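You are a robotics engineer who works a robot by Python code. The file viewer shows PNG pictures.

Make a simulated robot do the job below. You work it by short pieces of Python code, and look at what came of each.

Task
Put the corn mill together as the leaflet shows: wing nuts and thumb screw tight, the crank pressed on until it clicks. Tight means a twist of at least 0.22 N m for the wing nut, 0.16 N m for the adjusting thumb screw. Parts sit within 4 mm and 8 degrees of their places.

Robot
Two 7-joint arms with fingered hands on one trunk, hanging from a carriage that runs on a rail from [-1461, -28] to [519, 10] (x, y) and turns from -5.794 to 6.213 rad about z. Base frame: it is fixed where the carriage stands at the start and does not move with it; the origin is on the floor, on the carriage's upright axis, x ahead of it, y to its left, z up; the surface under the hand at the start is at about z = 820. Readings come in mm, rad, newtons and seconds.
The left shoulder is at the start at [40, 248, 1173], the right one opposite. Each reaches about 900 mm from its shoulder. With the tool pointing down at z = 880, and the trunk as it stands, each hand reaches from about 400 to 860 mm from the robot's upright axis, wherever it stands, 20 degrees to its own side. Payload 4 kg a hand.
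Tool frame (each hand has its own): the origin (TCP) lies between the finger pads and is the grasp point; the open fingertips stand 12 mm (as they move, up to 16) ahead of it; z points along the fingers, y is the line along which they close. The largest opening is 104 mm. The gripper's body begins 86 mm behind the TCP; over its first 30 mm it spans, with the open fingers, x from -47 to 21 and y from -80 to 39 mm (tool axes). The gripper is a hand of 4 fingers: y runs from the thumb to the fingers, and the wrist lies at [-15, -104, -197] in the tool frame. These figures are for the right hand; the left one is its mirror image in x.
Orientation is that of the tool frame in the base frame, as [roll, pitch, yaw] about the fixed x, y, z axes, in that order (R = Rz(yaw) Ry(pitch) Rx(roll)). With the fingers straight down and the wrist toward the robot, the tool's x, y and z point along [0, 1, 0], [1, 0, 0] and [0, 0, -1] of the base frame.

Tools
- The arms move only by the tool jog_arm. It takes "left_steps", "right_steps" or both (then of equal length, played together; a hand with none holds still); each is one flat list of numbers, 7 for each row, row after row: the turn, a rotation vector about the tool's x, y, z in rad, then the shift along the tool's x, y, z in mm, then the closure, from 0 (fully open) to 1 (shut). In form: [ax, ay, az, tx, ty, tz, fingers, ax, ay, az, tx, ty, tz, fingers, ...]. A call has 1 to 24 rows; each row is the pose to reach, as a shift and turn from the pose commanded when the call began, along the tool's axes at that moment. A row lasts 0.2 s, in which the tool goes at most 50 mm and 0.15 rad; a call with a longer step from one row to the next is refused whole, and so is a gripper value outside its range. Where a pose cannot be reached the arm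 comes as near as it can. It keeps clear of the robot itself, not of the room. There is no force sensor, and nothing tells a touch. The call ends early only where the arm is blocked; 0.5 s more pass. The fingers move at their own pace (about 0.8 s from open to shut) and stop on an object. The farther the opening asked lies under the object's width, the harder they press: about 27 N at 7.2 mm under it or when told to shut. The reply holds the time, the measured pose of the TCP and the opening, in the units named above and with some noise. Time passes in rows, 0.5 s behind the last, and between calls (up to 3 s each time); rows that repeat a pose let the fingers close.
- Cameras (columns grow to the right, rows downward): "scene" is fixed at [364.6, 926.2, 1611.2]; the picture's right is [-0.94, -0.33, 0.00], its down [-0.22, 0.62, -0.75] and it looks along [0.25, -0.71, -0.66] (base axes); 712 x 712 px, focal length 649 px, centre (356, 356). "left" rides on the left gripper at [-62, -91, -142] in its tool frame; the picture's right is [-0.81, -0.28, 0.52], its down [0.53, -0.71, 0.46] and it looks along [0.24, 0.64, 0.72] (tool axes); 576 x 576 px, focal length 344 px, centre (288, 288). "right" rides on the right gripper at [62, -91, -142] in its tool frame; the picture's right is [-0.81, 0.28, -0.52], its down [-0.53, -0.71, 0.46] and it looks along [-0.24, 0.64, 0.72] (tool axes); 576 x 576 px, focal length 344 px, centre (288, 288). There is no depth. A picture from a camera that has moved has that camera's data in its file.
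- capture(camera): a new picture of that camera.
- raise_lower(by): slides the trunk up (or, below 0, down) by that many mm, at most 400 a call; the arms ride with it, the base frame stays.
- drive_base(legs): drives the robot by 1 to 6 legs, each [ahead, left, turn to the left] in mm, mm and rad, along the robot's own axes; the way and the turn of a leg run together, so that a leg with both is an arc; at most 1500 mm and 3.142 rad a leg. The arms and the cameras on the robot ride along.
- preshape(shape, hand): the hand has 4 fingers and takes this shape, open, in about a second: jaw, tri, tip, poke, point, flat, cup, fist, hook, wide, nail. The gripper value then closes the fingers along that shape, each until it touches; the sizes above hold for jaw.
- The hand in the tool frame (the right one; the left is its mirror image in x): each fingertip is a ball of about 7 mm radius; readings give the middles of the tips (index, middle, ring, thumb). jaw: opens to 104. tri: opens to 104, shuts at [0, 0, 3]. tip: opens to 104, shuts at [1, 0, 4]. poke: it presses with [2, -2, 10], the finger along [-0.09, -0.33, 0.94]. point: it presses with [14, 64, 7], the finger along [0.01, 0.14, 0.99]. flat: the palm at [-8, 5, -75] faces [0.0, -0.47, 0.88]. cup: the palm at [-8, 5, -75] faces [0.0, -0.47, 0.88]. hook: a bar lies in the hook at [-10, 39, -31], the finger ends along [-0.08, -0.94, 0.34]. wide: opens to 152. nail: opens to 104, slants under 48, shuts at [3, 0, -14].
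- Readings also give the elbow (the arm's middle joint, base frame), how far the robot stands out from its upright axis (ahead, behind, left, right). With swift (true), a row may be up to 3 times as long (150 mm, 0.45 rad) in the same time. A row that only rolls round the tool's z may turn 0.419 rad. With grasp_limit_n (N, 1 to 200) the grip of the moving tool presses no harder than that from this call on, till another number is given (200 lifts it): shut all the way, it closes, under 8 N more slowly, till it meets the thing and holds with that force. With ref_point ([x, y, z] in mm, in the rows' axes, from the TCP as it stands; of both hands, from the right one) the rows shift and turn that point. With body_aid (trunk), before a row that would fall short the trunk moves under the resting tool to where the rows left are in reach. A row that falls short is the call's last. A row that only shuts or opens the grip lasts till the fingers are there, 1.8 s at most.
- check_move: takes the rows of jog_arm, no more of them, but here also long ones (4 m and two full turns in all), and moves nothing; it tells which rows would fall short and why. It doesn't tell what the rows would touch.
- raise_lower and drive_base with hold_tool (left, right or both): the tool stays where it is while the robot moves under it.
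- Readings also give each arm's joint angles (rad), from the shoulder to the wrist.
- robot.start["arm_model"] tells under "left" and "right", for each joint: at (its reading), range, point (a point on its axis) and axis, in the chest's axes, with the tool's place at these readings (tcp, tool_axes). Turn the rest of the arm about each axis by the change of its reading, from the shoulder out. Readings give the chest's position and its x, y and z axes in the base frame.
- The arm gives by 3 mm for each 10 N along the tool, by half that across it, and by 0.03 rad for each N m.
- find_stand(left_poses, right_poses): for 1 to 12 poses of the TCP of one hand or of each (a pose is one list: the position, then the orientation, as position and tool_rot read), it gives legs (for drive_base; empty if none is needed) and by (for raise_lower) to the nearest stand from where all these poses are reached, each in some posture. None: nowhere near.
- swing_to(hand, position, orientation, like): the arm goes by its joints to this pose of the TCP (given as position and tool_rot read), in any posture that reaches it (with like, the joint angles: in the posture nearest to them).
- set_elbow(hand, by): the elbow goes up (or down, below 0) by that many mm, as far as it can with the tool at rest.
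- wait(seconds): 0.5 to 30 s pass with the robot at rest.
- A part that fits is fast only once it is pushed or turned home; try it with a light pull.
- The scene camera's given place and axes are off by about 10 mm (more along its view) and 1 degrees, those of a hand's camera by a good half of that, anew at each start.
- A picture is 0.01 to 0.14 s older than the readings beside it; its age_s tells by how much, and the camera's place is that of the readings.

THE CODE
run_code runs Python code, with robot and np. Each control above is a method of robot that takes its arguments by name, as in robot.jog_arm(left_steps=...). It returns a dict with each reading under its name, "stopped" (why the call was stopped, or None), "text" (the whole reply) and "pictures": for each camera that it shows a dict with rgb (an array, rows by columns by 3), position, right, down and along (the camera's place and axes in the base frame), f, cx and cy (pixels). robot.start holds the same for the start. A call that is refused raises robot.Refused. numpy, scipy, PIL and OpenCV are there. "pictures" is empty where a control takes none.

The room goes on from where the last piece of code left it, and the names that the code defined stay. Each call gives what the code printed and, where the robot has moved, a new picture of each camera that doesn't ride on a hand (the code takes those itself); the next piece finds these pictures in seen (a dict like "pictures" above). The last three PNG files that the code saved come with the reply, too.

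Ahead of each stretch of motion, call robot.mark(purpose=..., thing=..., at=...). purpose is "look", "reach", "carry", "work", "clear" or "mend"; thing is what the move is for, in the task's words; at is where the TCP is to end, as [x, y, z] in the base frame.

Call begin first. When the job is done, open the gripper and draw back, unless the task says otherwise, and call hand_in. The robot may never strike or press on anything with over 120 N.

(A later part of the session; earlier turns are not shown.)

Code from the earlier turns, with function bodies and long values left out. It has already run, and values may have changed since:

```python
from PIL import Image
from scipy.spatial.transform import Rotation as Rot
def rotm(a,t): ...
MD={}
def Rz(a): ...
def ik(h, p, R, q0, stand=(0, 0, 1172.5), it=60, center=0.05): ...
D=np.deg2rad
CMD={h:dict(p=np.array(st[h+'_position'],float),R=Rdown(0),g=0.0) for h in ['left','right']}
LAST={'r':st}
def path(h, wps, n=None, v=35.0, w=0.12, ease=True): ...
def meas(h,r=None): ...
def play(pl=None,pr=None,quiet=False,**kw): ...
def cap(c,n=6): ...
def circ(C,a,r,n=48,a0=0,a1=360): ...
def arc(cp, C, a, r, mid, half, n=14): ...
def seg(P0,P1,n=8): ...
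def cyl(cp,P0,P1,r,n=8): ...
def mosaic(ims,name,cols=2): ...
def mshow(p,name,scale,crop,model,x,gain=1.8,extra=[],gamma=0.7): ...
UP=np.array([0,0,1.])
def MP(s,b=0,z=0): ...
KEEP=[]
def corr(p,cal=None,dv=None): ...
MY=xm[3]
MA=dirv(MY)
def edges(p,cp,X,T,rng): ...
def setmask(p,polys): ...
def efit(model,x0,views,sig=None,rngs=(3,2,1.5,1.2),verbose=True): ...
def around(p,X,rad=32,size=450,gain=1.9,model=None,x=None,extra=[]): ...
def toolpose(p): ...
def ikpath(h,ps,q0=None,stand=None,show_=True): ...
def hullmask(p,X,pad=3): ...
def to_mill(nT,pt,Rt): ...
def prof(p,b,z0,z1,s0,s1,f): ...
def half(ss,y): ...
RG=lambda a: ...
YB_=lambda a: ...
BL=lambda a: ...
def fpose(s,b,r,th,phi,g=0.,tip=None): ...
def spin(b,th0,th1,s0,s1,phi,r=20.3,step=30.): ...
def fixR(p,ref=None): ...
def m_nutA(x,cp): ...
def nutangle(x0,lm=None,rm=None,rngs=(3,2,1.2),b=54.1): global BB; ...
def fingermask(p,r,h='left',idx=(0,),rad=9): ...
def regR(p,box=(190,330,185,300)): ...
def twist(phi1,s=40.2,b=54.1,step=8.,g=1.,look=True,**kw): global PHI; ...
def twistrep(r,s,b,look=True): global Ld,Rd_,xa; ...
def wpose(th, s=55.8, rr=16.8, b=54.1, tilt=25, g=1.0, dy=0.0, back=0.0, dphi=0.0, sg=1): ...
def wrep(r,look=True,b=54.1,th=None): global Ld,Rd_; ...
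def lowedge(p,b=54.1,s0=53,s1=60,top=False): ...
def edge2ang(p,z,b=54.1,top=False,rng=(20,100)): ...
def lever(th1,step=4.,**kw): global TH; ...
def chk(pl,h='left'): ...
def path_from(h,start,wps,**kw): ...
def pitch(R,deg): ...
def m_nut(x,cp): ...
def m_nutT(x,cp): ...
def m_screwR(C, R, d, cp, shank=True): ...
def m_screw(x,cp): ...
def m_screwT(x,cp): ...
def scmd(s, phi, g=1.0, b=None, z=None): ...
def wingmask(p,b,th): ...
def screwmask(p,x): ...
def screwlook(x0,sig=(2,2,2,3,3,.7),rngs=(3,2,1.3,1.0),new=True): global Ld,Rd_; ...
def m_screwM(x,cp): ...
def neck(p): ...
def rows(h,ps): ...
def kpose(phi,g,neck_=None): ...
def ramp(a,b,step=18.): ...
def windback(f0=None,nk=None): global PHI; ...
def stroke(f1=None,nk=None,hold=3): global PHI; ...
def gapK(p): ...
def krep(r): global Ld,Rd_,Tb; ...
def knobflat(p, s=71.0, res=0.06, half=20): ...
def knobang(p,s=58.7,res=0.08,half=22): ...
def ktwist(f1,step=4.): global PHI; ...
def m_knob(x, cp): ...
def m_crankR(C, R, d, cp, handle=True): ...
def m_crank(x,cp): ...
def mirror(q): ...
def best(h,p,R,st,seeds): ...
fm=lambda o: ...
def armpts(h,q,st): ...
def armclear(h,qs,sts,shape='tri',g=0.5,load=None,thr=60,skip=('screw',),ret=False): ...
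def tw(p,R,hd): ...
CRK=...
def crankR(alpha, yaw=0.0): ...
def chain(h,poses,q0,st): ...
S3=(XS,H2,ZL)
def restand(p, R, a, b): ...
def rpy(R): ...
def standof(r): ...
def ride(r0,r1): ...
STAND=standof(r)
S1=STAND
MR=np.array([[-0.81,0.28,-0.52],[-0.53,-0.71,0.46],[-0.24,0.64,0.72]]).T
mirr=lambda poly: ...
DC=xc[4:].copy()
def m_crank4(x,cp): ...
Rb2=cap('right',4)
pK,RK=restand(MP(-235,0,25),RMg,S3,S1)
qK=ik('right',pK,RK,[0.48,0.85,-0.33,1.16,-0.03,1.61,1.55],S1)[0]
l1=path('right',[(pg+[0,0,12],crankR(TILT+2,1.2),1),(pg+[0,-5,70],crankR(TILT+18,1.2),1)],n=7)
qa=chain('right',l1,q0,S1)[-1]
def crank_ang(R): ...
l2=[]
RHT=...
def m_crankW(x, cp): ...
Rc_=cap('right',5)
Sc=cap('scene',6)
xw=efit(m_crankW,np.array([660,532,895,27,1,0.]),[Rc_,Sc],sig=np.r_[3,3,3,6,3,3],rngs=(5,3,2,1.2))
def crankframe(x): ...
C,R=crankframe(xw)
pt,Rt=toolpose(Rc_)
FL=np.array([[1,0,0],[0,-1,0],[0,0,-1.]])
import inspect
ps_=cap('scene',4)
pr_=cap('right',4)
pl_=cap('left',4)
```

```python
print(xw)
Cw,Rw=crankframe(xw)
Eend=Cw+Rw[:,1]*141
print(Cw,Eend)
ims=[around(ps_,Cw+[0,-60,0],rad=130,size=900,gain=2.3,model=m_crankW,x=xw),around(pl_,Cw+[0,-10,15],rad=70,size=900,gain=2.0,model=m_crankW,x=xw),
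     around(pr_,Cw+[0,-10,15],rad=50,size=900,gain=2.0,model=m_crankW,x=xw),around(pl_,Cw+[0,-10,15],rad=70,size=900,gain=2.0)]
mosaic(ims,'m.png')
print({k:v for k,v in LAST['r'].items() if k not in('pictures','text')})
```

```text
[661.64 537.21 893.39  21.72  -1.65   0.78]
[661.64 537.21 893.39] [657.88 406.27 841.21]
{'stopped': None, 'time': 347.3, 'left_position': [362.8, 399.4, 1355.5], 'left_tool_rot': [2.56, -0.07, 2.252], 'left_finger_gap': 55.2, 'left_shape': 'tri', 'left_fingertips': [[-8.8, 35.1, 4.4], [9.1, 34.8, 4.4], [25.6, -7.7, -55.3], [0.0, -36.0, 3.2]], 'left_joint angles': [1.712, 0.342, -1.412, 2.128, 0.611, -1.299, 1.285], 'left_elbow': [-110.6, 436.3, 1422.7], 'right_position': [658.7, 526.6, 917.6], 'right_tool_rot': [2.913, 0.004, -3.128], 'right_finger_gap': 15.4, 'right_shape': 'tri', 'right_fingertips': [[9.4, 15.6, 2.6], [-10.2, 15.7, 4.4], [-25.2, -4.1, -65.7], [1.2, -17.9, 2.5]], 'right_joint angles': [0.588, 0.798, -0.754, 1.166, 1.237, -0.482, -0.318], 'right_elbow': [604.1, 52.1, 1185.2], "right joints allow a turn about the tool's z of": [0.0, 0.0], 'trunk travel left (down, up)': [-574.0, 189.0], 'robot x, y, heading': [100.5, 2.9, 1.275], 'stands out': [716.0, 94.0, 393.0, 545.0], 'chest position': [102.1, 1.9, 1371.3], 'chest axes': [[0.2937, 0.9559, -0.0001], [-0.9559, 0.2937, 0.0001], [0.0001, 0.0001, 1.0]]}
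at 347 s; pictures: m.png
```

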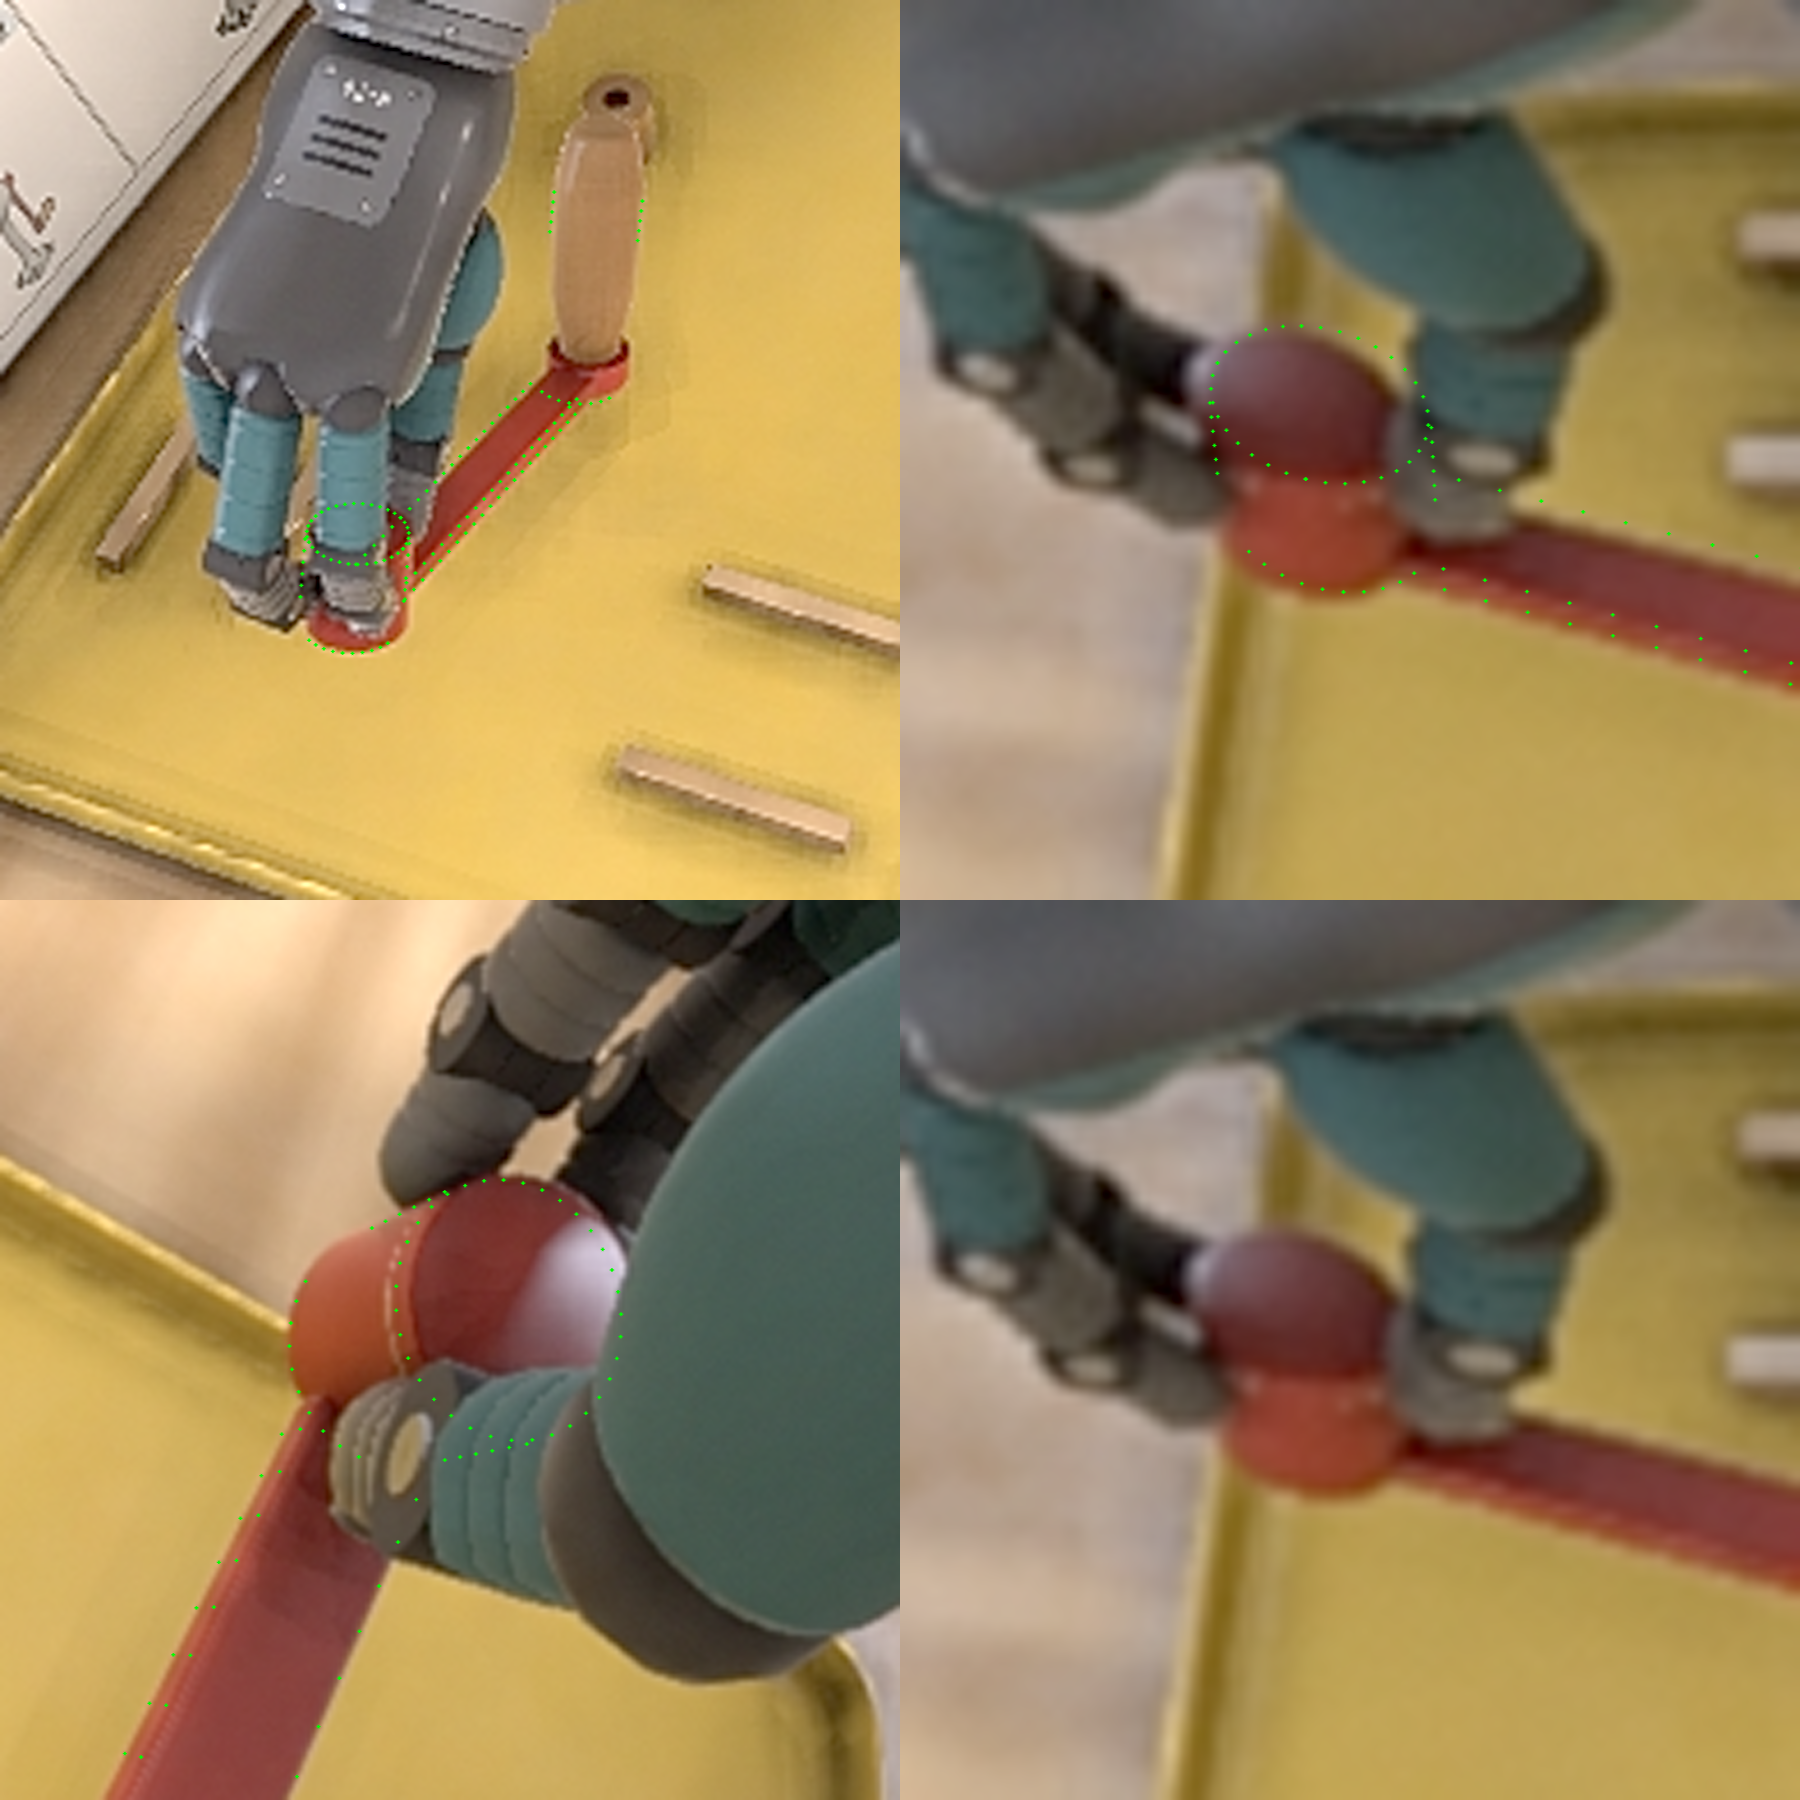

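```python
pm,Rmeas=meas('right')
CT=Rmeas.T@(Cw-pm);RT=Rmeas.T@Rw
print('in tool',CT,np.rad2deg(Rot.from_matrix(RT@np.diag([1,-1,-1.])).as_rotvec()))
print(RT)
q0=np.array(LAST['r']['right_joint angles'])
print(pK,RK,qK,STAND,S3)
print(MD['right']['rng'])
def crankinfo(p,R):
    C=p+R@CT;Q=R@RT;u,v,n=Q.T
    E=C+v*141;low=min((E+v*13.8*np.cos(a)+u*13.8*np.sin(a))[2] for a in np.linspace(0,6.28,24))
    Ht=E+n*88
    return dict(C=C,E=E,low=low,Ht=Ht,swing=np.rad2deg(np.arcsin(-v[2])),uz=np.rad2deg(np.arcsin(u[2])),nz=np.rad2deg(np.arcsin(n[2])))
for t in np.linspace(0,1,11):
    q=q0+(np.array(qK)-q0)*t;p,R,_=armpts('right',q,STAND);c=crankinfo(p,R)
    print(round(t,1),p.round(),'E',c['E'].round(),'low',round(c['low']),'sw',round(c['swing']),'uz',round(c['uz']),'nz',round(c['nz']),q.round(2))
# pure pivot
ps=[]
for a in np.arange(13,86,6):
    R=crankR(a,1.2);Q=R@RT;E=np.array([658,408,842.+max(0,a-45)*2]);p=E-Q[:,1]*141-R@CT;ps.append((p,R,1))
for o,pp in zip(ikpath('right',ps),ps): print(pp[0].round(),o[0].round(2),round(o[1],1),o[3].round())
```

```text
in tool [-2.99  4.8  25.98] [-8.63  0.28  2.32]
[[ 1.    0.04 -0.  ]
 [ 0.04 -0.99 -0.15]
 [-0.01  0.15 -0.99]]
[ 582.5   392.84 1259.58] [[-0.37 -0.08 -0.93]
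 [-0.93  0.03  0.37]
 [ 0.    1.   -0.09]] [ 0.51  0.91 -0.4   1.17 -0.04  1.59  1.54] (100.0, 1.2726061755898785, 1372.0) (100, 0.1, 1143)
[[-1.15  2.97]
 [-0.4   2.57]
 [-2.57  2.57]
 [ 0.03  2.51]
 [-2.86  2.86]
 [-2.01  2.01]
 [-3.    3.  ]]
0.0 [657. 526. 917.] E [656. 406. 840.] low 835 sw 22 uz 1 nz 68 [ 0.59  0.8  -0.75  1.17  1.24 -0.48 -0.32]
0.1 [692. 556. 959.] E [676. 455. 859.] low 852 sw 34 uz 1 nz 56 [ 0.58  0.81 -0.72  1.17  1.11 -0.27 -0.13]
0.2 [ 717.  576. 1011.] E [694. 502. 891.] low 881 sw 46 uz 4 nz 43 [ 0.57  0.82 -0.68  1.17  0.98 -0.07  0.05]
0.3 [ 730.  587. 1068.] E [704. 543. 935.] low 923 sw 58 uz 8 nz 30 [ 0.56  0.83 -0.65  1.17  0.85  0.14  0.24]
0.4 [ 730.  587. 1126.] E [702. 572. 987.] low 973 sw 69 uz 12 nz 18 [ 0.56  0.84 -0.61  1.17  0.73  0.35  0.42]
0.5 [ 717.  577. 1178.] E [ 687.  586. 1039.] low 1025 sw 76 uz 13 nz 6 [ 0.55  0.86 -0.58  1.17  0.6   0.56  0.61]
0.6 [ 693.  556. 1222.] E [ 660.  583. 1085.] low 1072 sw 78 uz 12 nz -3 [ 0.54  0.87 -0.54  1.17  0.47  0.76  0.8 ]
0.7 [ 663.  525. 1252.] E [ 626.  561. 1119.] low 1105 sw 77 uz 9 nz -9 [ 0.53  0.88 -0.51  1.17  0.34  0.97  0.98]
0.8 [ 631.  487. 1268.] E [ 590.  522. 1136.] low 1122 sw 78 uz 5 nz -11 [ 0.53  0.89 -0.47  1.17  0.22  1.18  1.17]
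0.9 [ 603.  442. 1269.] E [ 562.  468. 1135.] low 1122 sw 81 uz 2 nz -9 [ 0.52  0.9  -0.44  1.17  0.09  1.39  1.35]
1.0 [ 582.  393. 1260.] E [ 549.  403. 1122.] low 1108 sw 86 uz 2 nz -4 [ 0.51  0.91 -0.4   1.17 -0.04  1.59  1.54]
max err 0.0 min margin 0.4 last q [ 0.06 -0.    0.77  1.4   2.18 -1.24 -1.95] elbow [ 380.   -0. 1049.]
[658. 528. 918.] [ 0.59  0.79 -0.74  1.15  1.26 -0.49 -0.35] 0.0 [ 601.   52. 1183.]
[658. 520. 930.] [ 0.5   0.84 -0.69  1.24  1.33 -0.38 -0.41] 0.0 [ 607.   26. 1181.]
[659. 510. 942.] [ 0.4   0.88 -0.63  1.31  1.48 -0.28 -0.55] 0.0 [ 610.    2. 1179.]
[659. 499. 952.] [ 0.26  0.85 -0.46  1.37  1.7  -0.24 -0.86] 0.0 [ 599.  -22. 1163.]
[659. 487. 961.] [ 0.1   0.71 -0.18  1.4   1.83 -0.32 -1.16] 0.0 [ 564.  -41. 1127.]
[659. 474. 968.] [ 0.02  0.54  0.06  1.42  1.86 -0.46 -1.39] 0.0 [ 520.  -47. 1095.]
[660. 461. 982.] [-0.01  0.39  0.24  1.44  1.88 -0.59 -1.53] 0.0 [ 481.  -45. 1074.]
[660. 447. 999.] [-0.02  0.27  0.38  1.47  1.91 -0.71 -1.64] 0.0 [ 450.  -40. 1062.]
[ 660.  432. 1014.] [-0.01  0.18  0.49  1.48  1.95 -0.83 -1.72] 0.0 [ 426.  -33. 1055.]
[ 661.  417. 1028.] [-0.    0.12  0.58  1.48  2.   -0.94 -1.8 ] 0.0 [ 408.  -25. 1052.]
[ 661.  402. 1040.] [ 0.01  0.06  0.65  1.46  2.06 -1.04 -1.86] 0.0 [ 395.  -17. 1050.]
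[ 661.  387. 1051.] [ 0.03  0.03  0.72  1.44  2.12 -1.14 -1.91] 0.0 [ 386.   -9. 1049.]
[ 661.  373. 1060.] [ 0.06 -0.    0.77  1.4   2.18 -1.24 -1.95] 0.0 [ 380.   -0. 1049.]
at 347 s; pictures: none, as the robot has not moved
```

```python
Qgoal=np.stack([np.cross(-UP,-MA),-UP,-MA],1);print(Qgoal,np.linalg.det(Qgoal),np.linalg.det(Rw))
RT0=rotm(np.array([1.,0,0]),D(-8.6))@np.diag([1,-1,-1.])
R3=Qgoal@RT0.T;print(R3,crankR(81.4,np.rad2deg(MY) if abs(MY)<0.1 else MY))
p3=MP(-235,0,25)-R3@CT
pK,RK=restand(p3,R3,S3,STAND)
o=ik('right',pK,RK,qK,STAND);print(pK,o)
qK=o[0]
ps=[];N=26
tt=np.r_[0,np.cumsum(np.minimum(1,np.minimum((np.arange(N)+1)/5.,(N-np.arange(N))/3.)))];tt/=tt[-1]
p00,R00,_=armpts('right',q0,STAND);p11,R11,_=armpts('right',qK,STAND)
for t in tt[1:]:
    q=q0+(qK-q0)*t;p,R,_=armpts('right',q,STAND)
    p=p+(1-t)*(CMD['right']['p']-p00)+t*(pK-p11)
    R=Rot.from_rotvec((1-t)*Rot.from_matrix(CMD['right']['R']@R00.T).as_rotvec()+t*Rot.from_matrix(RK@R11.T).as_rotvec()).as_matrix()@R
    p=p+np.array([-12,-12,-22.])*np.sin(np.pi*min(1,t/0.6))
    ps.append((p,R,1.))
prev=(CMD['right']['p'],CMD['right']['R'])
for (p,R,g) in ps:
    c=crankinfo(p,R);print(p.round(),'step',round(np.linalg.norm(p-prev[0])),round(Rot.from_matrix(R@prev[1].T).magnitude(),3),'E',c['E'].round(),'low',round(c['low']),'sw',round(c['swing']),'uz',round(c['uz']));prev=(p,R)
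qs=chain('right',ps,q0,STAND)
armclear('right',qs,[STAND]*len(qs),'tri',1.0,load=CRK,thr=70,skip=('screw','crank'))
chk(ps,'right')
lup=ps
```

```text
[[-1.   -0.    0.02]
 [-0.02 -0.   -1.  ]
 [ 0.   -1.   -0.  ]] 1.0 1.0000000000000002
[[-1.   -0.   -0.02]
 [-0.02  0.15  0.99]
 [ 0.    0.99 -0.15]] [[-1.   -0.   -0.02]
 [-0.02  0.15  0.99]
 [ 0.    0.99 -0.15]]
[ 605.91  380.27 1258.72] (array([ 0.55,  0.98, -0.46,  1.12, -0.03,  1.65,  1.54]), np.float64(5.004987755965715e-13), np.float64(0.35815204038577964), array([ 635.3 ,    9.9 , 1222.03]))
[660. 530. 920.] step 5 0.023 E [658. 411. 842.] low 836 sw 23 uz 1
[666. 534. 925.] step 9 0.046 E [661. 418. 842.] low 837 sw 25 uz 1
[675. 540. 933.] step 14 0.067 E [667. 429. 844.] low 838 sw 28 uz 1
[687. 547. 945.] step 18 0.089 E [674. 444. 848.] low 841 sw 32 uz 1
[700. 555. 962.] step 23 0.108 E [682. 462. 856.] low 847 sw 38 uz 2
[711. 561. 982.] step 23 0.106 E [690. 480. 867.] low 857 sw 43 uz 3
[ 720.  566. 1004.] step 24 0.104 E [697. 498. 881.] low 871 sw 49 uz 4
[ 727.  570. 1028.] step 25 0.102 E [703. 514. 898.] low 887 sw 54 uz 6
[ 732.  572. 1053.] step 26 0.101 E [708. 530. 919.] low 907 sw 59 uz 7
[ 735.  573. 1079.] step 27 0.1 E [711. 544. 942.] low 929 sw 64 uz 9
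[ 735.  573. 1106.] step 27 0.099 E [711. 556. 967.] low 954 sw 69 uz 10
[ 734.  571. 1133.] step 27 0.099 E [710. 565. 993.] low 979 sw 73 uz 11
[ 730.  567. 1160.] step 27 0.099 E [ 706.  572. 1019.] low 1006 sw 76 uz 11
[ 725.  562. 1185.] step 26 0.099 E [ 700.  577. 1045.] low 1032 sw 78 uz 11
[ 718.  555. 1209.] step 26 0.1 E [ 692.  578. 1070.] low 1057 sw 79 uz 11
[ 708.  546. 1229.] step 24 0.101 E [ 681.  575. 1092.] low 1078 sw 80 uz 10
[ 696.  533. 1243.] step 23 0.103 E [ 667.  566. 1107.] low 1094 sw 80 uz 8
[ 683.  519. 1254.] step 23 0.105 E [ 652.  554. 1119.] low 1106 sw 80 uz 7
[ 669.  503. 1262.] step 23 0.107 E [ 637.  539. 1128.] low 1115 sw 80 uz 5
[ 656.  485. 1268.] step 23 0.109 E [ 622.  520. 1134.] low 1120 sw 80 uz 4
[ 643.  466. 1270.] step 23 0.112 E [ 608.  498. 1136.] low 1122 sw 81 uz 3
[ 631.  446. 1271.] step 23 0.115 E [ 597.  474. 1135.] low 1121 sw 82 uz 2
[ 621.  425. 1268.] step 24 0.118 E [ 588.  447. 1132.] low 1118 sw 84 uz 1
[ 612.  403. 1264.] step 24 0.121 E [ 582.  418. 1126.] low 1112 sw 87 uz 1
[ 608.  388. 1261.] step 16 0.082 E [ 581.  398. 1121.] low 1107 sw 88 uz 2
[ 606.  380. 1259.] step 8 0.042 E [ 580.  388. 1119.] low 1105 sw 88 uz 2
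   err 0.0 margin 0.34 q [ 0.78  1.11 -0.92  1.12  0.23  1.67  1.38] elbow [ 655.    8. 1267.] min|q6| 0.01
   {('table', 'load'): (31, 0)} of 26
    every row is in reach
at 347 s; pictures: scene
```

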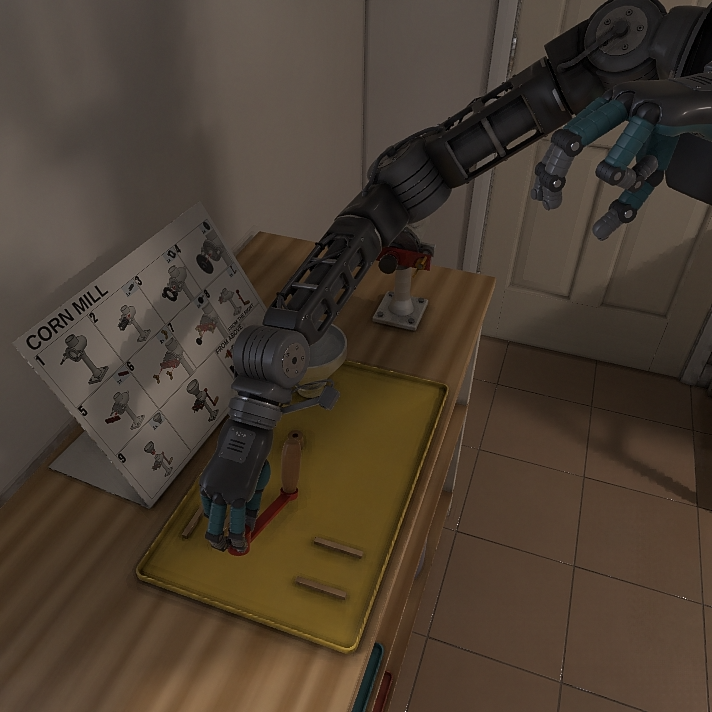

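```python
robot.mark(purpose='carry',thing='crank',at=[float(v) for v in pK])
r=play(None,lup[:9])
cap('right',2);pr2=cap('right',4);ps2=cap('scene',3);pl2=cap('left',4)
p_,R_=meas('right');Cn=p_+R_@CT;Qn=R_@RT
mdl=lambda x,cp:m_crankR(Cn,Qn,DC,cp,handle=cp['cam']!='right')
ims=[around(ps2,Cn+[0,-30,-50],rad=130,size=900,gain=2.3,model=mdl,x=xw),around(pl2,Cn+[0,-10,-15],rad=90,size=900,gain=2.0,model=mdl,x=xw),
     around(pr2,Cn+Qn[:,2]*15+Qn[:,1]*10,rad=50,size=900,gain=2.0,model=mdl,x=xw),around(pr_,Cw+Rw[:,2]*15+Rw[:,1]*10,rad=50,size=900,gain=2.0,model=m_crankW,x=xw)]
mosaic(ims,'m.png');print(r['right_fingertips'])
```

```text
right t 349.5 pos [ 735.   571.6 1052.6] d [ 2.82 -0.7  -0.2 ] drot(deg) [ 0.28 -0.2  -0.22] gap 14.9 q [ 0.55  0.88 -0.72  1.19  1.09  0.23  0.04]
[[8.5, 13.2, 2.6], [-6.0, 17.2, 5.6], [-25.2, -4.1, -65.7], [-3.7, -18.3, 3.1]]
at 349 s; pictures: scene, m.png
```

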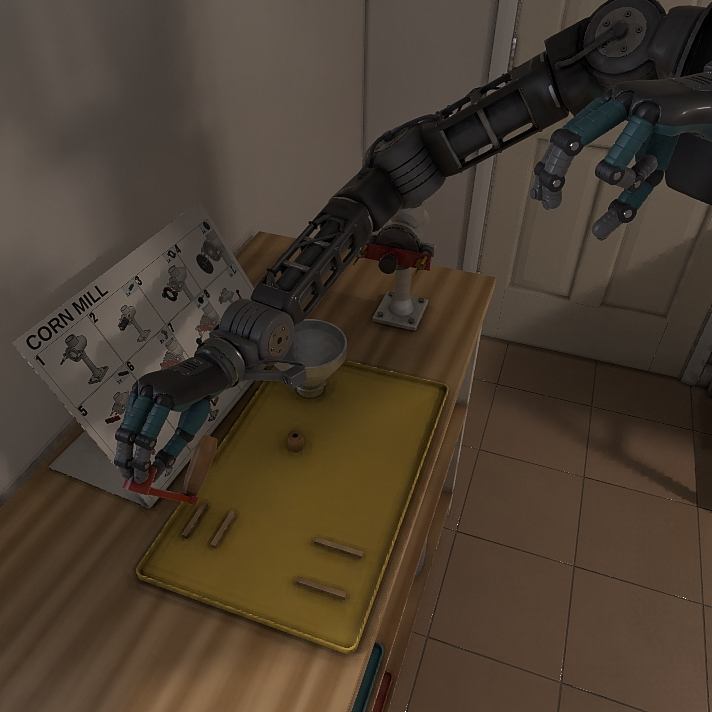

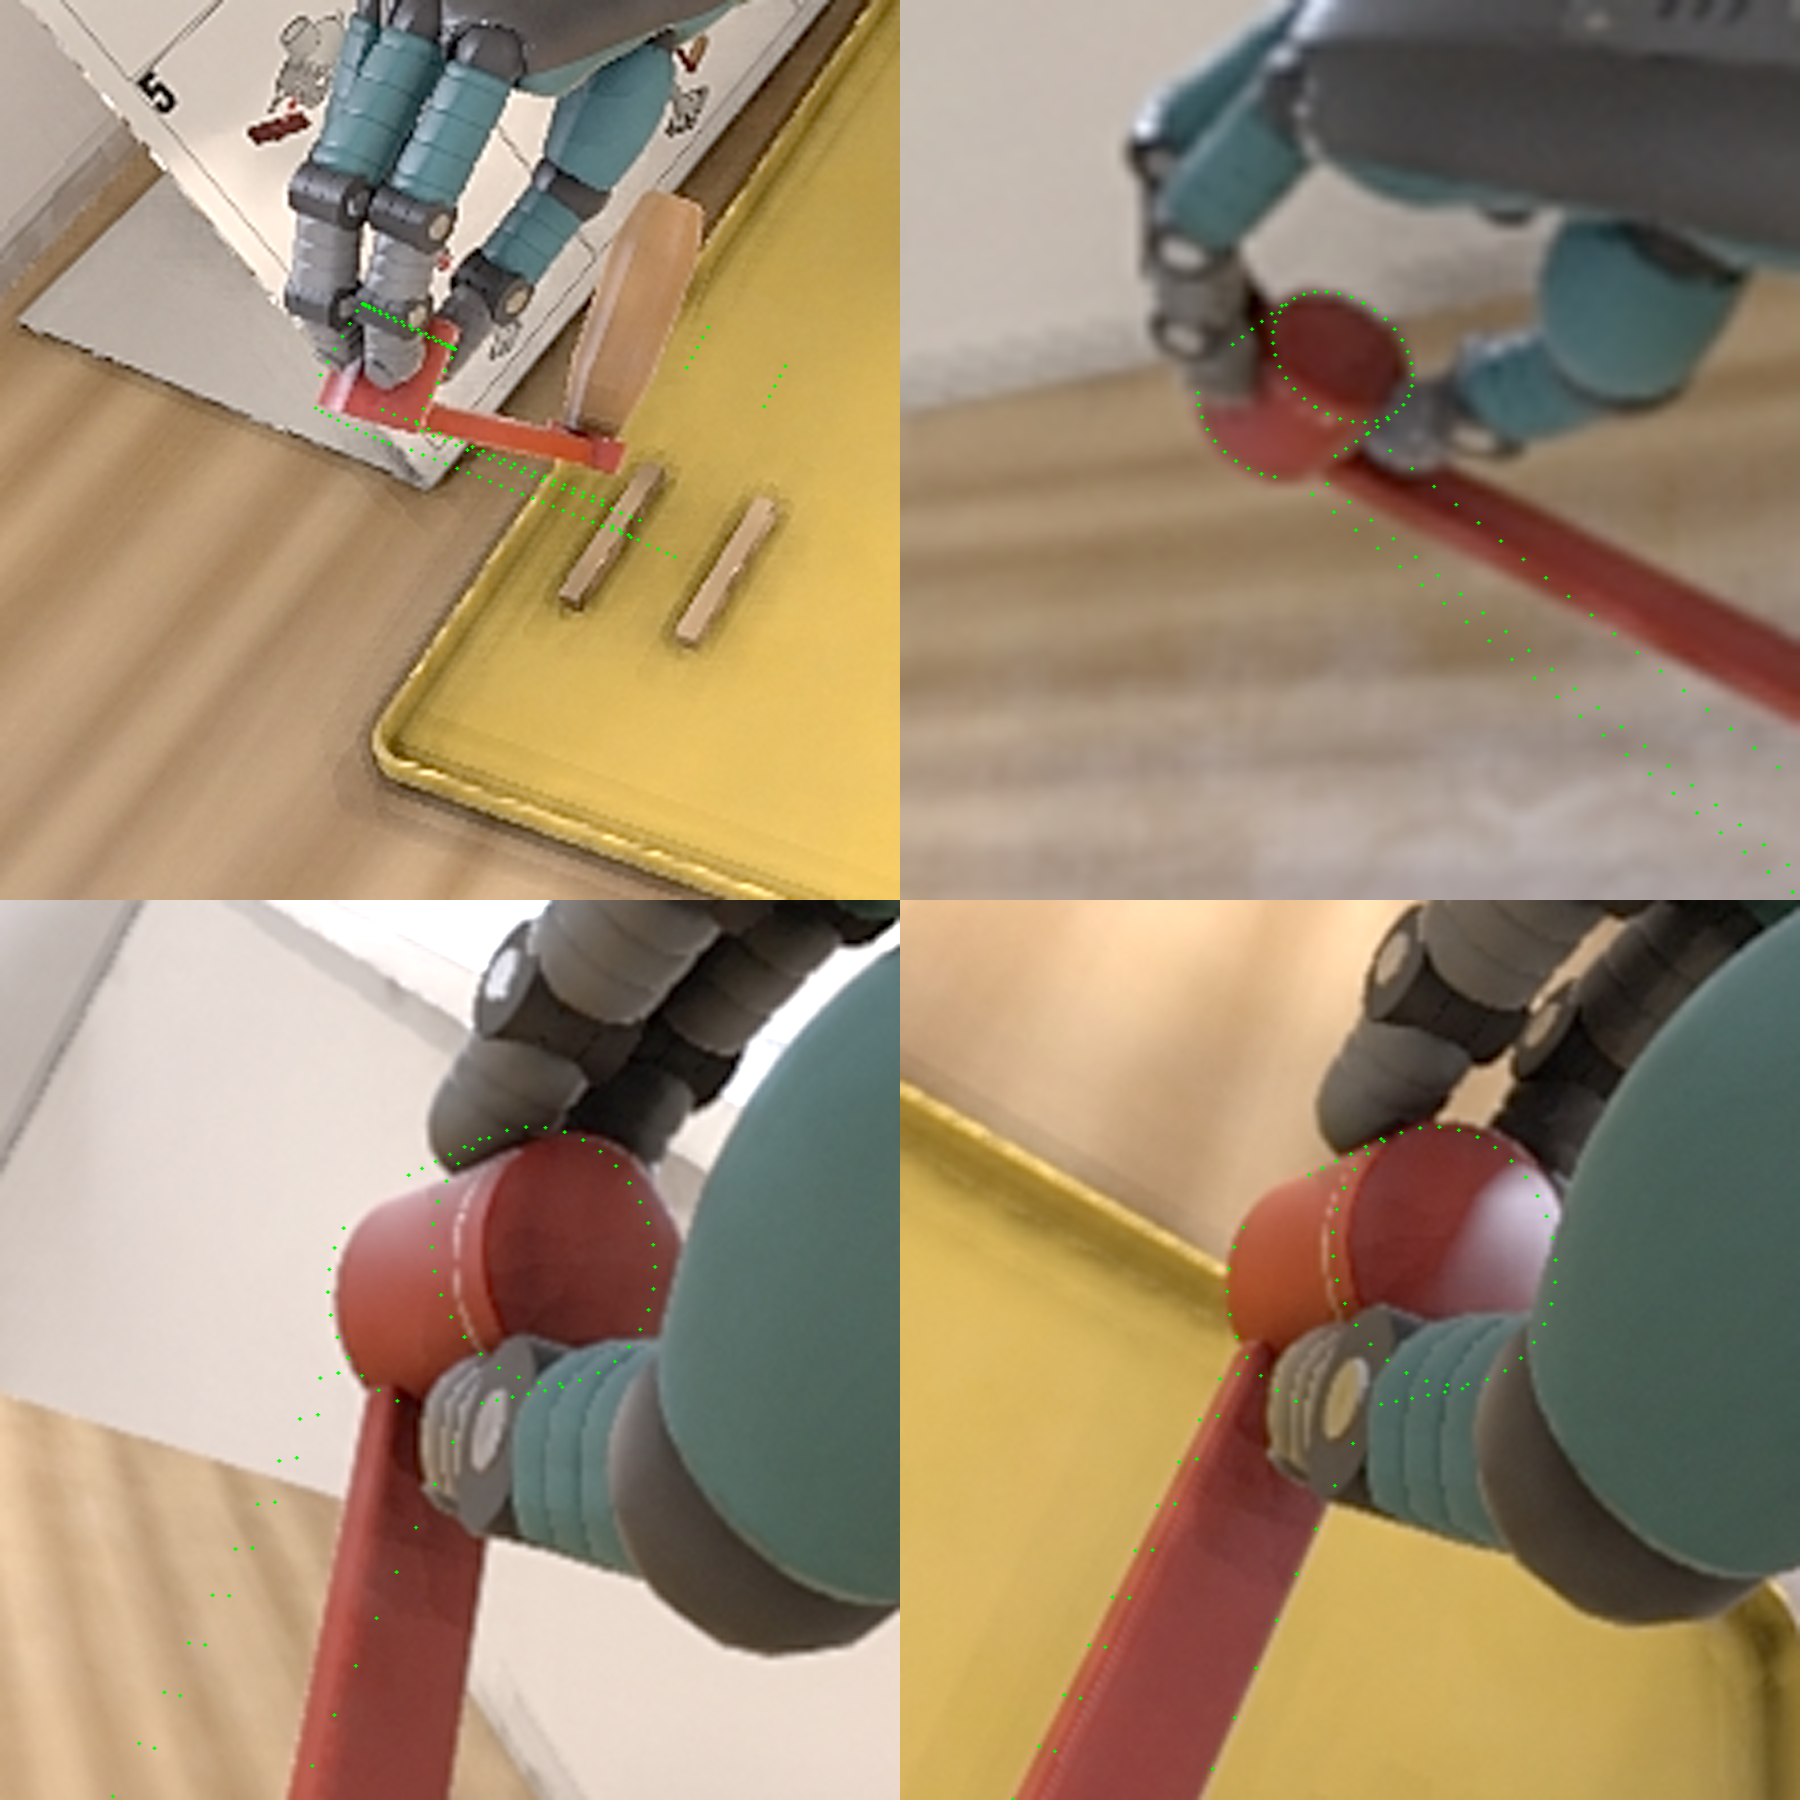

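```python
q1=np.array(LAST['r']['right_joint angles'])
Rmid=crankR(72,26);print([ (round(np.rad2deg(np.arctan2(-R[1,0],-R[0,0]))),round(np.rad2deg(np.arcsin(-R[2,2])))) for p,R,g in lup[8::3]])
for mid in [((722,552,1160),crankR(72,24)),((715,545,1160),crankR(72,28))]:
    ps=path('right',[(mid[0],mid[1],1),(pK,RK,1)],v=30,w=0.11)
    print(len(ps),[round(crankinfo(p,R)['uz']) for p,R,g in ps],[round(crankinfo(p,R)['swing']) for p,R,g in ps])
    qs=chain('right',ps,q1,STAND);print(np.array(qs)[::2].round(2))
    armclear('right',qs,[STAND]*len(qs),'tri',1.0,load=CRK,thr=70,skip=('screw','crank'))
    chk(ps,'right')
```

```text
[(-12, 38), (-5, 22), (8, 9), (24, 1), (42, 0), (62, 6)]
16 [7, 7, 7, 6, 5, 4, 3, 3, 3, 3, 3, 3, 3, 3, 3, 2] [61, 64, 67, 70, 73, 76, 79, 81, 82, 83, 84, 85, 86, 87, 87, 88]
   err 0.0 margin 0.34 q [ 0.82  1.13 -0.99  1.12  0.26  1.67  1.36] elbow [ 657.    9. 1273.] min|q6| 0.31
[[ 0.63  0.92 -0.87  1.16  1.02  0.31  0.2 ]
 [ 0.82  0.98 -1.14  1.05  0.78  0.57  0.59]
 [ 0.91  0.95 -1.22  0.89  0.59  0.84  0.82]
 [ 0.98  0.86 -1.23  0.65  0.44  1.14  0.98]
 [ 1.06  0.76 -1.23  0.41  0.32  1.42  1.15]
 [ 1.05  0.82 -1.18  0.51  0.27  1.55  1.25]
 [ 0.97  0.96 -1.11  0.78  0.25  1.61  1.31]
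 [ 0.86  1.1  -1.03  1.06  0.27  1.66  1.35]]
   {} of 16
    every row is in reach
17 [7, 8, 7, 7, 6, 5, 4, 3, 3, 3, 3, 3, 3, 3, 3, 3, 2] [61, 63, 66, 69, 71, 74, 77, 80, 81, 82, 83, 84, 85, 86, 87, 87, 88]
   err 0.0 margin 0.33 q [ 0.81  1.12 -0.97  1.12  0.26  1.67  1.36] elbow [ 656.    9. 1272.] min|q6| 0.3
[[ 0.63  0.92 -0.87  1.16  1.02  0.3   0.2 ]
 [ 0.82  0.98 -1.15  1.05  0.78  0.56  0.59]
 [ 0.91  0.96 -1.23  0.91  0.59  0.81  0.82]
 [ 0.97  0.88 -1.25  0.71  0.45  1.09  0.98]
 [ 1.05  0.76 -1.23  0.43  0.33  1.39  1.12]
 [ 1.06  0.77 -1.2   0.42  0.26  1.55  1.23]
 [ 1.    0.9  -1.13  0.66  0.24  1.6   1.29]
 [ 0.9   1.03 -1.05  0.93  0.24  1.64  1.34]
 [ 0.81  1.12 -0.97  1.12  0.26  1.67  1.36]]
   {} of 17
    every row is in reach
at 349 s; pictures: scene
```

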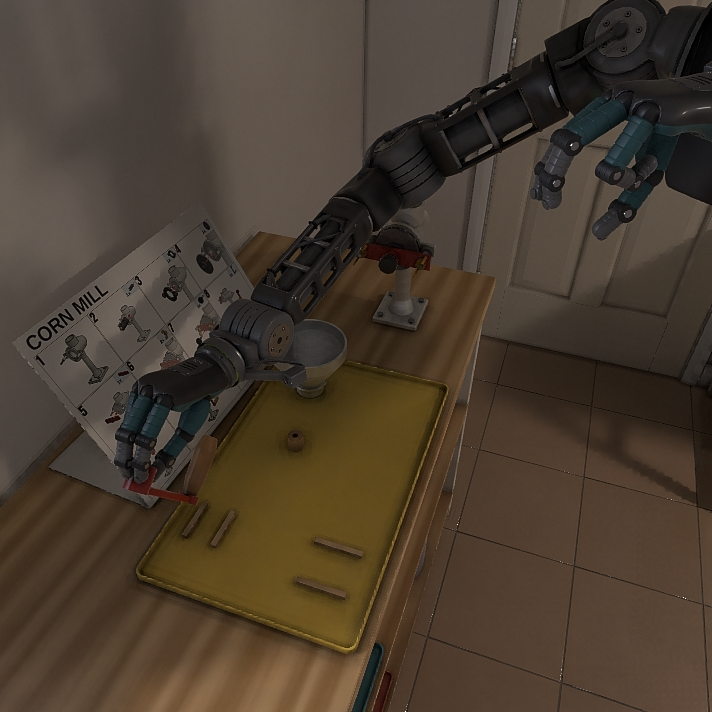

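```python
ps=path('right',[((692,522,1165),crankR(72,17),1),(pK,RK,1)],v=30,w=0.11)
qs=chain('right',ps,q1,STAND);print(np.array(qs)[::3].round(2))
armclear('right',qs,[STAND]*len(qs),'tri',1.0,load=CRK,thr=70,skip=('screw','crank'))
if chk(ps,'right') and min(q[3] for q in qs)>0.7 and min(q[5] for q in qs)>0.2:
    r=play(None,ps)
    cap('right',2);pr2=cap('right',4);ps2=cap('scene',3);pl2=cap('left',4)
    p_,R_=meas('right');Cn=p_+R_@CT;Qn=R_@RT
    ims=[around(ps2,Cn+[0,-30,-50],rad=130,size=900,gain=2.3,model=mdl,x=xw),
         around(pr2,Cn+Qn[:,2]*15+Qn[:,1]*10,rad=50,size=900,gain=2.0,model=mdl,x=xw)]
    mosaic(ims,'m.png');print(r['right_fingertips'],r['right_elbow'],r['chest position'])
```

```text
err 0.0 margin 0.34 q [ 0.81  1.12 -0.98  1.12  0.26  1.67  1.36] elbow [ 656.    9. 1272.] min|q6| 0.29
[[ 0.6   0.93 -0.82  1.19  1.04  0.29  0.16]
 [ 0.73  1.07 -1.06  1.2   0.79  0.62  0.55]
 [ 0.79  1.1  -1.1   1.15  0.59  0.94  0.77]
 [ 0.85  1.12 -1.12  1.09  0.42  1.21  1.05]
 [ 0.86  1.12 -1.07  1.08  0.31  1.48  1.24]
 [ 0.81  1.12 -0.98  1.12  0.26  1.67  1.36]]
   {} of 16
    every row is in reach
right t 353.1 pos [ 607.9  379.9 1257.9] d [ 1.99 -0.37 -0.82] drot(deg) [-0.14  0.11 -0.3 ] gap 14.9 q [ 0.95  1.16 -1.22  1.13  0.36  1.68  1.29]
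[[9.4, 14.3, 3.7], [-6.0, 17.2, 5.6], [-25.2, -4.1, -65.7], [-0.9, -17.3, 3.3]] [662.3, 11.1, 1292.6] [100.9, 1.9, 1373.8]
at 353 s; pictures: scene, m.png
```

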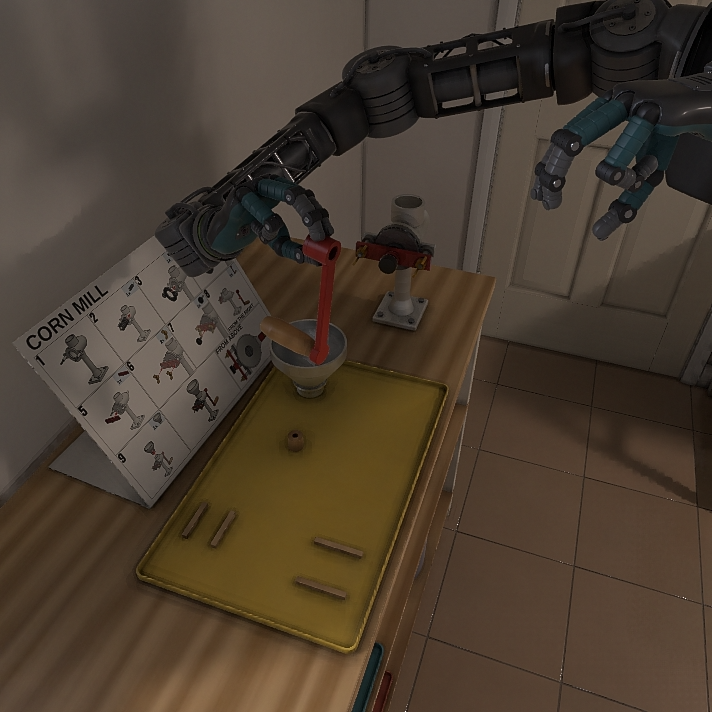

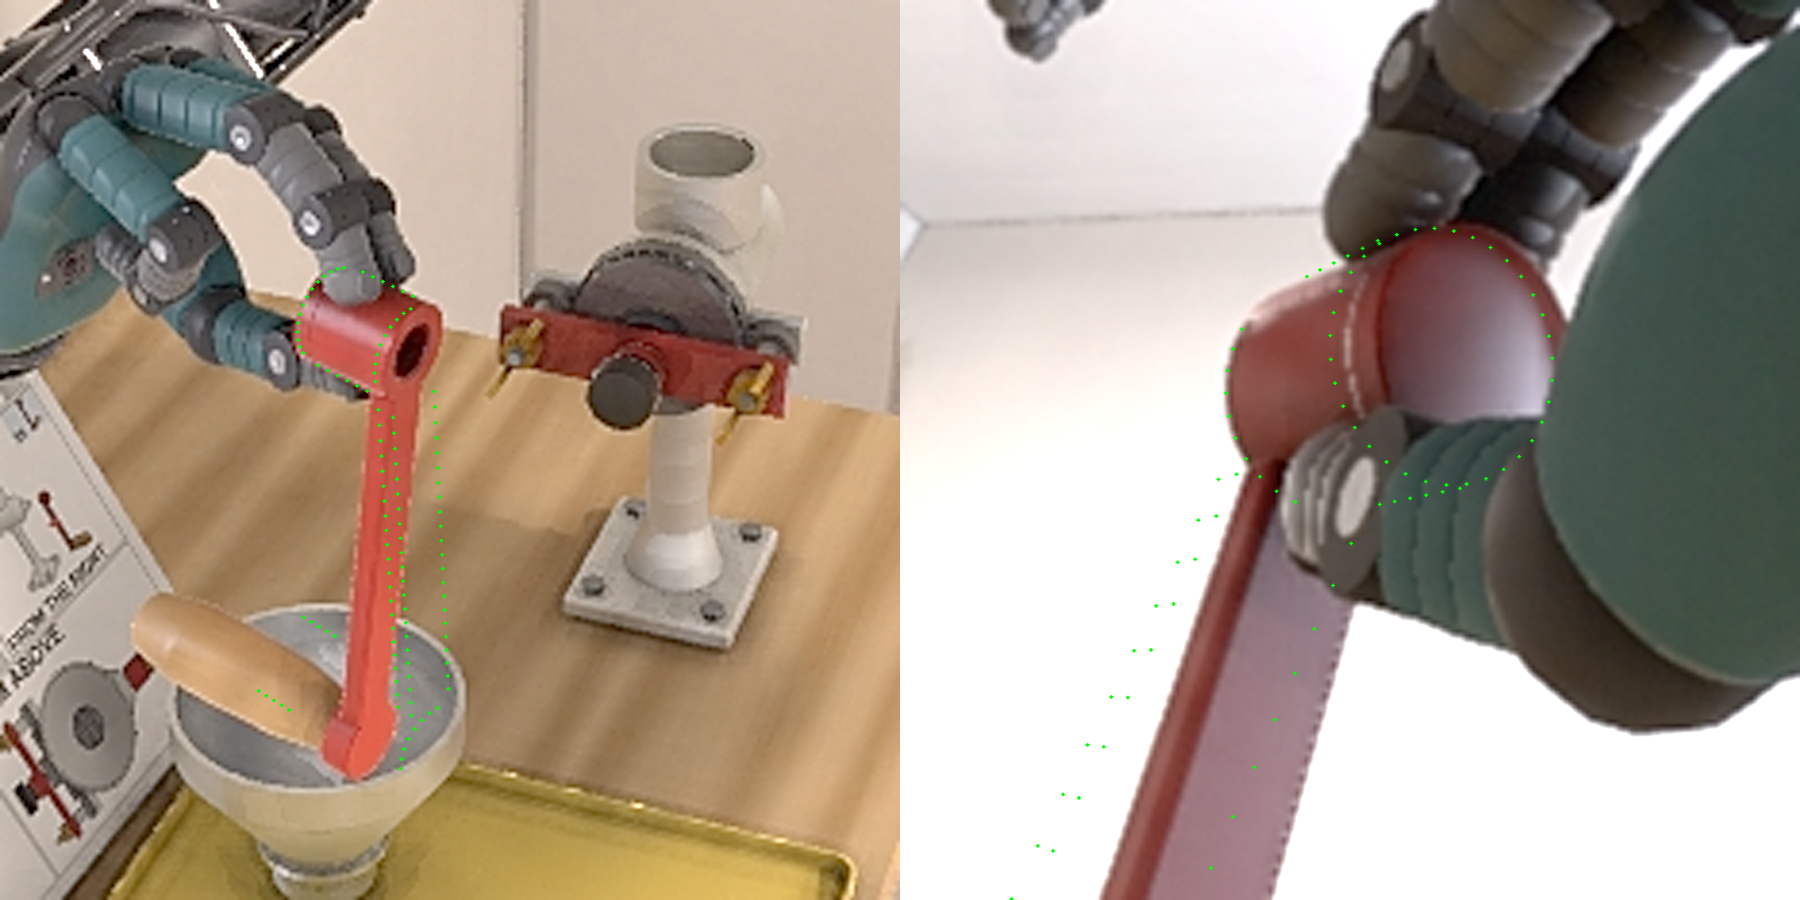

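```python
ps3=cap('scene',16)
ims=[around(ps3,Cn,rad=28,size=900,gain=2.6),around(ps3,Cn,rad=28,size=900,gain=5.5)]
mosaic(ims,'m.png')
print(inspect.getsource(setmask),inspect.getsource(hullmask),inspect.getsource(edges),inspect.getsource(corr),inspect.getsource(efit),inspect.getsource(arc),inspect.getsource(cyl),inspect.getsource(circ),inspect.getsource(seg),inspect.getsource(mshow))
```

```text
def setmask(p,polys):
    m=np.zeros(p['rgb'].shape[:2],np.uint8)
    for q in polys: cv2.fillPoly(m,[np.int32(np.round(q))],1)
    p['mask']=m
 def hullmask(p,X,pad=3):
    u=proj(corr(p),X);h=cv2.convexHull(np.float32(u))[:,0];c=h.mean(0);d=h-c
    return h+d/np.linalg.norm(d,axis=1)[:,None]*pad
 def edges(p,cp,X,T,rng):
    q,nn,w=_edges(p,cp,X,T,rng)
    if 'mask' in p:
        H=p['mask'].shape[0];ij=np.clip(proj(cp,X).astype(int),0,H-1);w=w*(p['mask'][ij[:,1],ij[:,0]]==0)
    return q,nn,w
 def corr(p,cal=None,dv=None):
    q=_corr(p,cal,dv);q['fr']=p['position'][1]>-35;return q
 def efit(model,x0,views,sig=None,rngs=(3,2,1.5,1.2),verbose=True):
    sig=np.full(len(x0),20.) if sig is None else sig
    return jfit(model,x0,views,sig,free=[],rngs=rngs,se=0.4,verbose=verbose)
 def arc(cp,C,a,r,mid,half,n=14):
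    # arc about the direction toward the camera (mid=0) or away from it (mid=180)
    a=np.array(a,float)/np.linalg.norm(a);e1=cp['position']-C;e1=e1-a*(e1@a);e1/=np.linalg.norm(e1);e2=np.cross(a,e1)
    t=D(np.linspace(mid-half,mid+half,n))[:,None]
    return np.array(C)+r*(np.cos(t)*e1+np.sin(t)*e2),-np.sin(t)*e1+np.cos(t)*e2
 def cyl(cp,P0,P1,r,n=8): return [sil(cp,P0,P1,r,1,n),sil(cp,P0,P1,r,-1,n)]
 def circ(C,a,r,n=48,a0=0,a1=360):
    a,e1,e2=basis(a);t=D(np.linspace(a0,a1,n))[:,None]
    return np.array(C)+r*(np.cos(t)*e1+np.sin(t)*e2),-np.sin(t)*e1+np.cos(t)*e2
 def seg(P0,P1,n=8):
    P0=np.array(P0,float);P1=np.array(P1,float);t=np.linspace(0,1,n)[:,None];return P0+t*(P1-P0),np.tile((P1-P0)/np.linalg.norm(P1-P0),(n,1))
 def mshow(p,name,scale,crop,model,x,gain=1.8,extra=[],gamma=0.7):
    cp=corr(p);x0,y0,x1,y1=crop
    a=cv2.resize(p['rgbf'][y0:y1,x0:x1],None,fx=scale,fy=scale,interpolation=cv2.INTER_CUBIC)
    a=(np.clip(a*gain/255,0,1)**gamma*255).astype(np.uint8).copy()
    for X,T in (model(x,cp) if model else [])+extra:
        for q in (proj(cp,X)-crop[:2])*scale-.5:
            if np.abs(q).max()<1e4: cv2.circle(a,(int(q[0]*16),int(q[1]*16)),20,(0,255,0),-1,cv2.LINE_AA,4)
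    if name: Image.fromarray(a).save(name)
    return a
at 353 s; pictures: m.png
```

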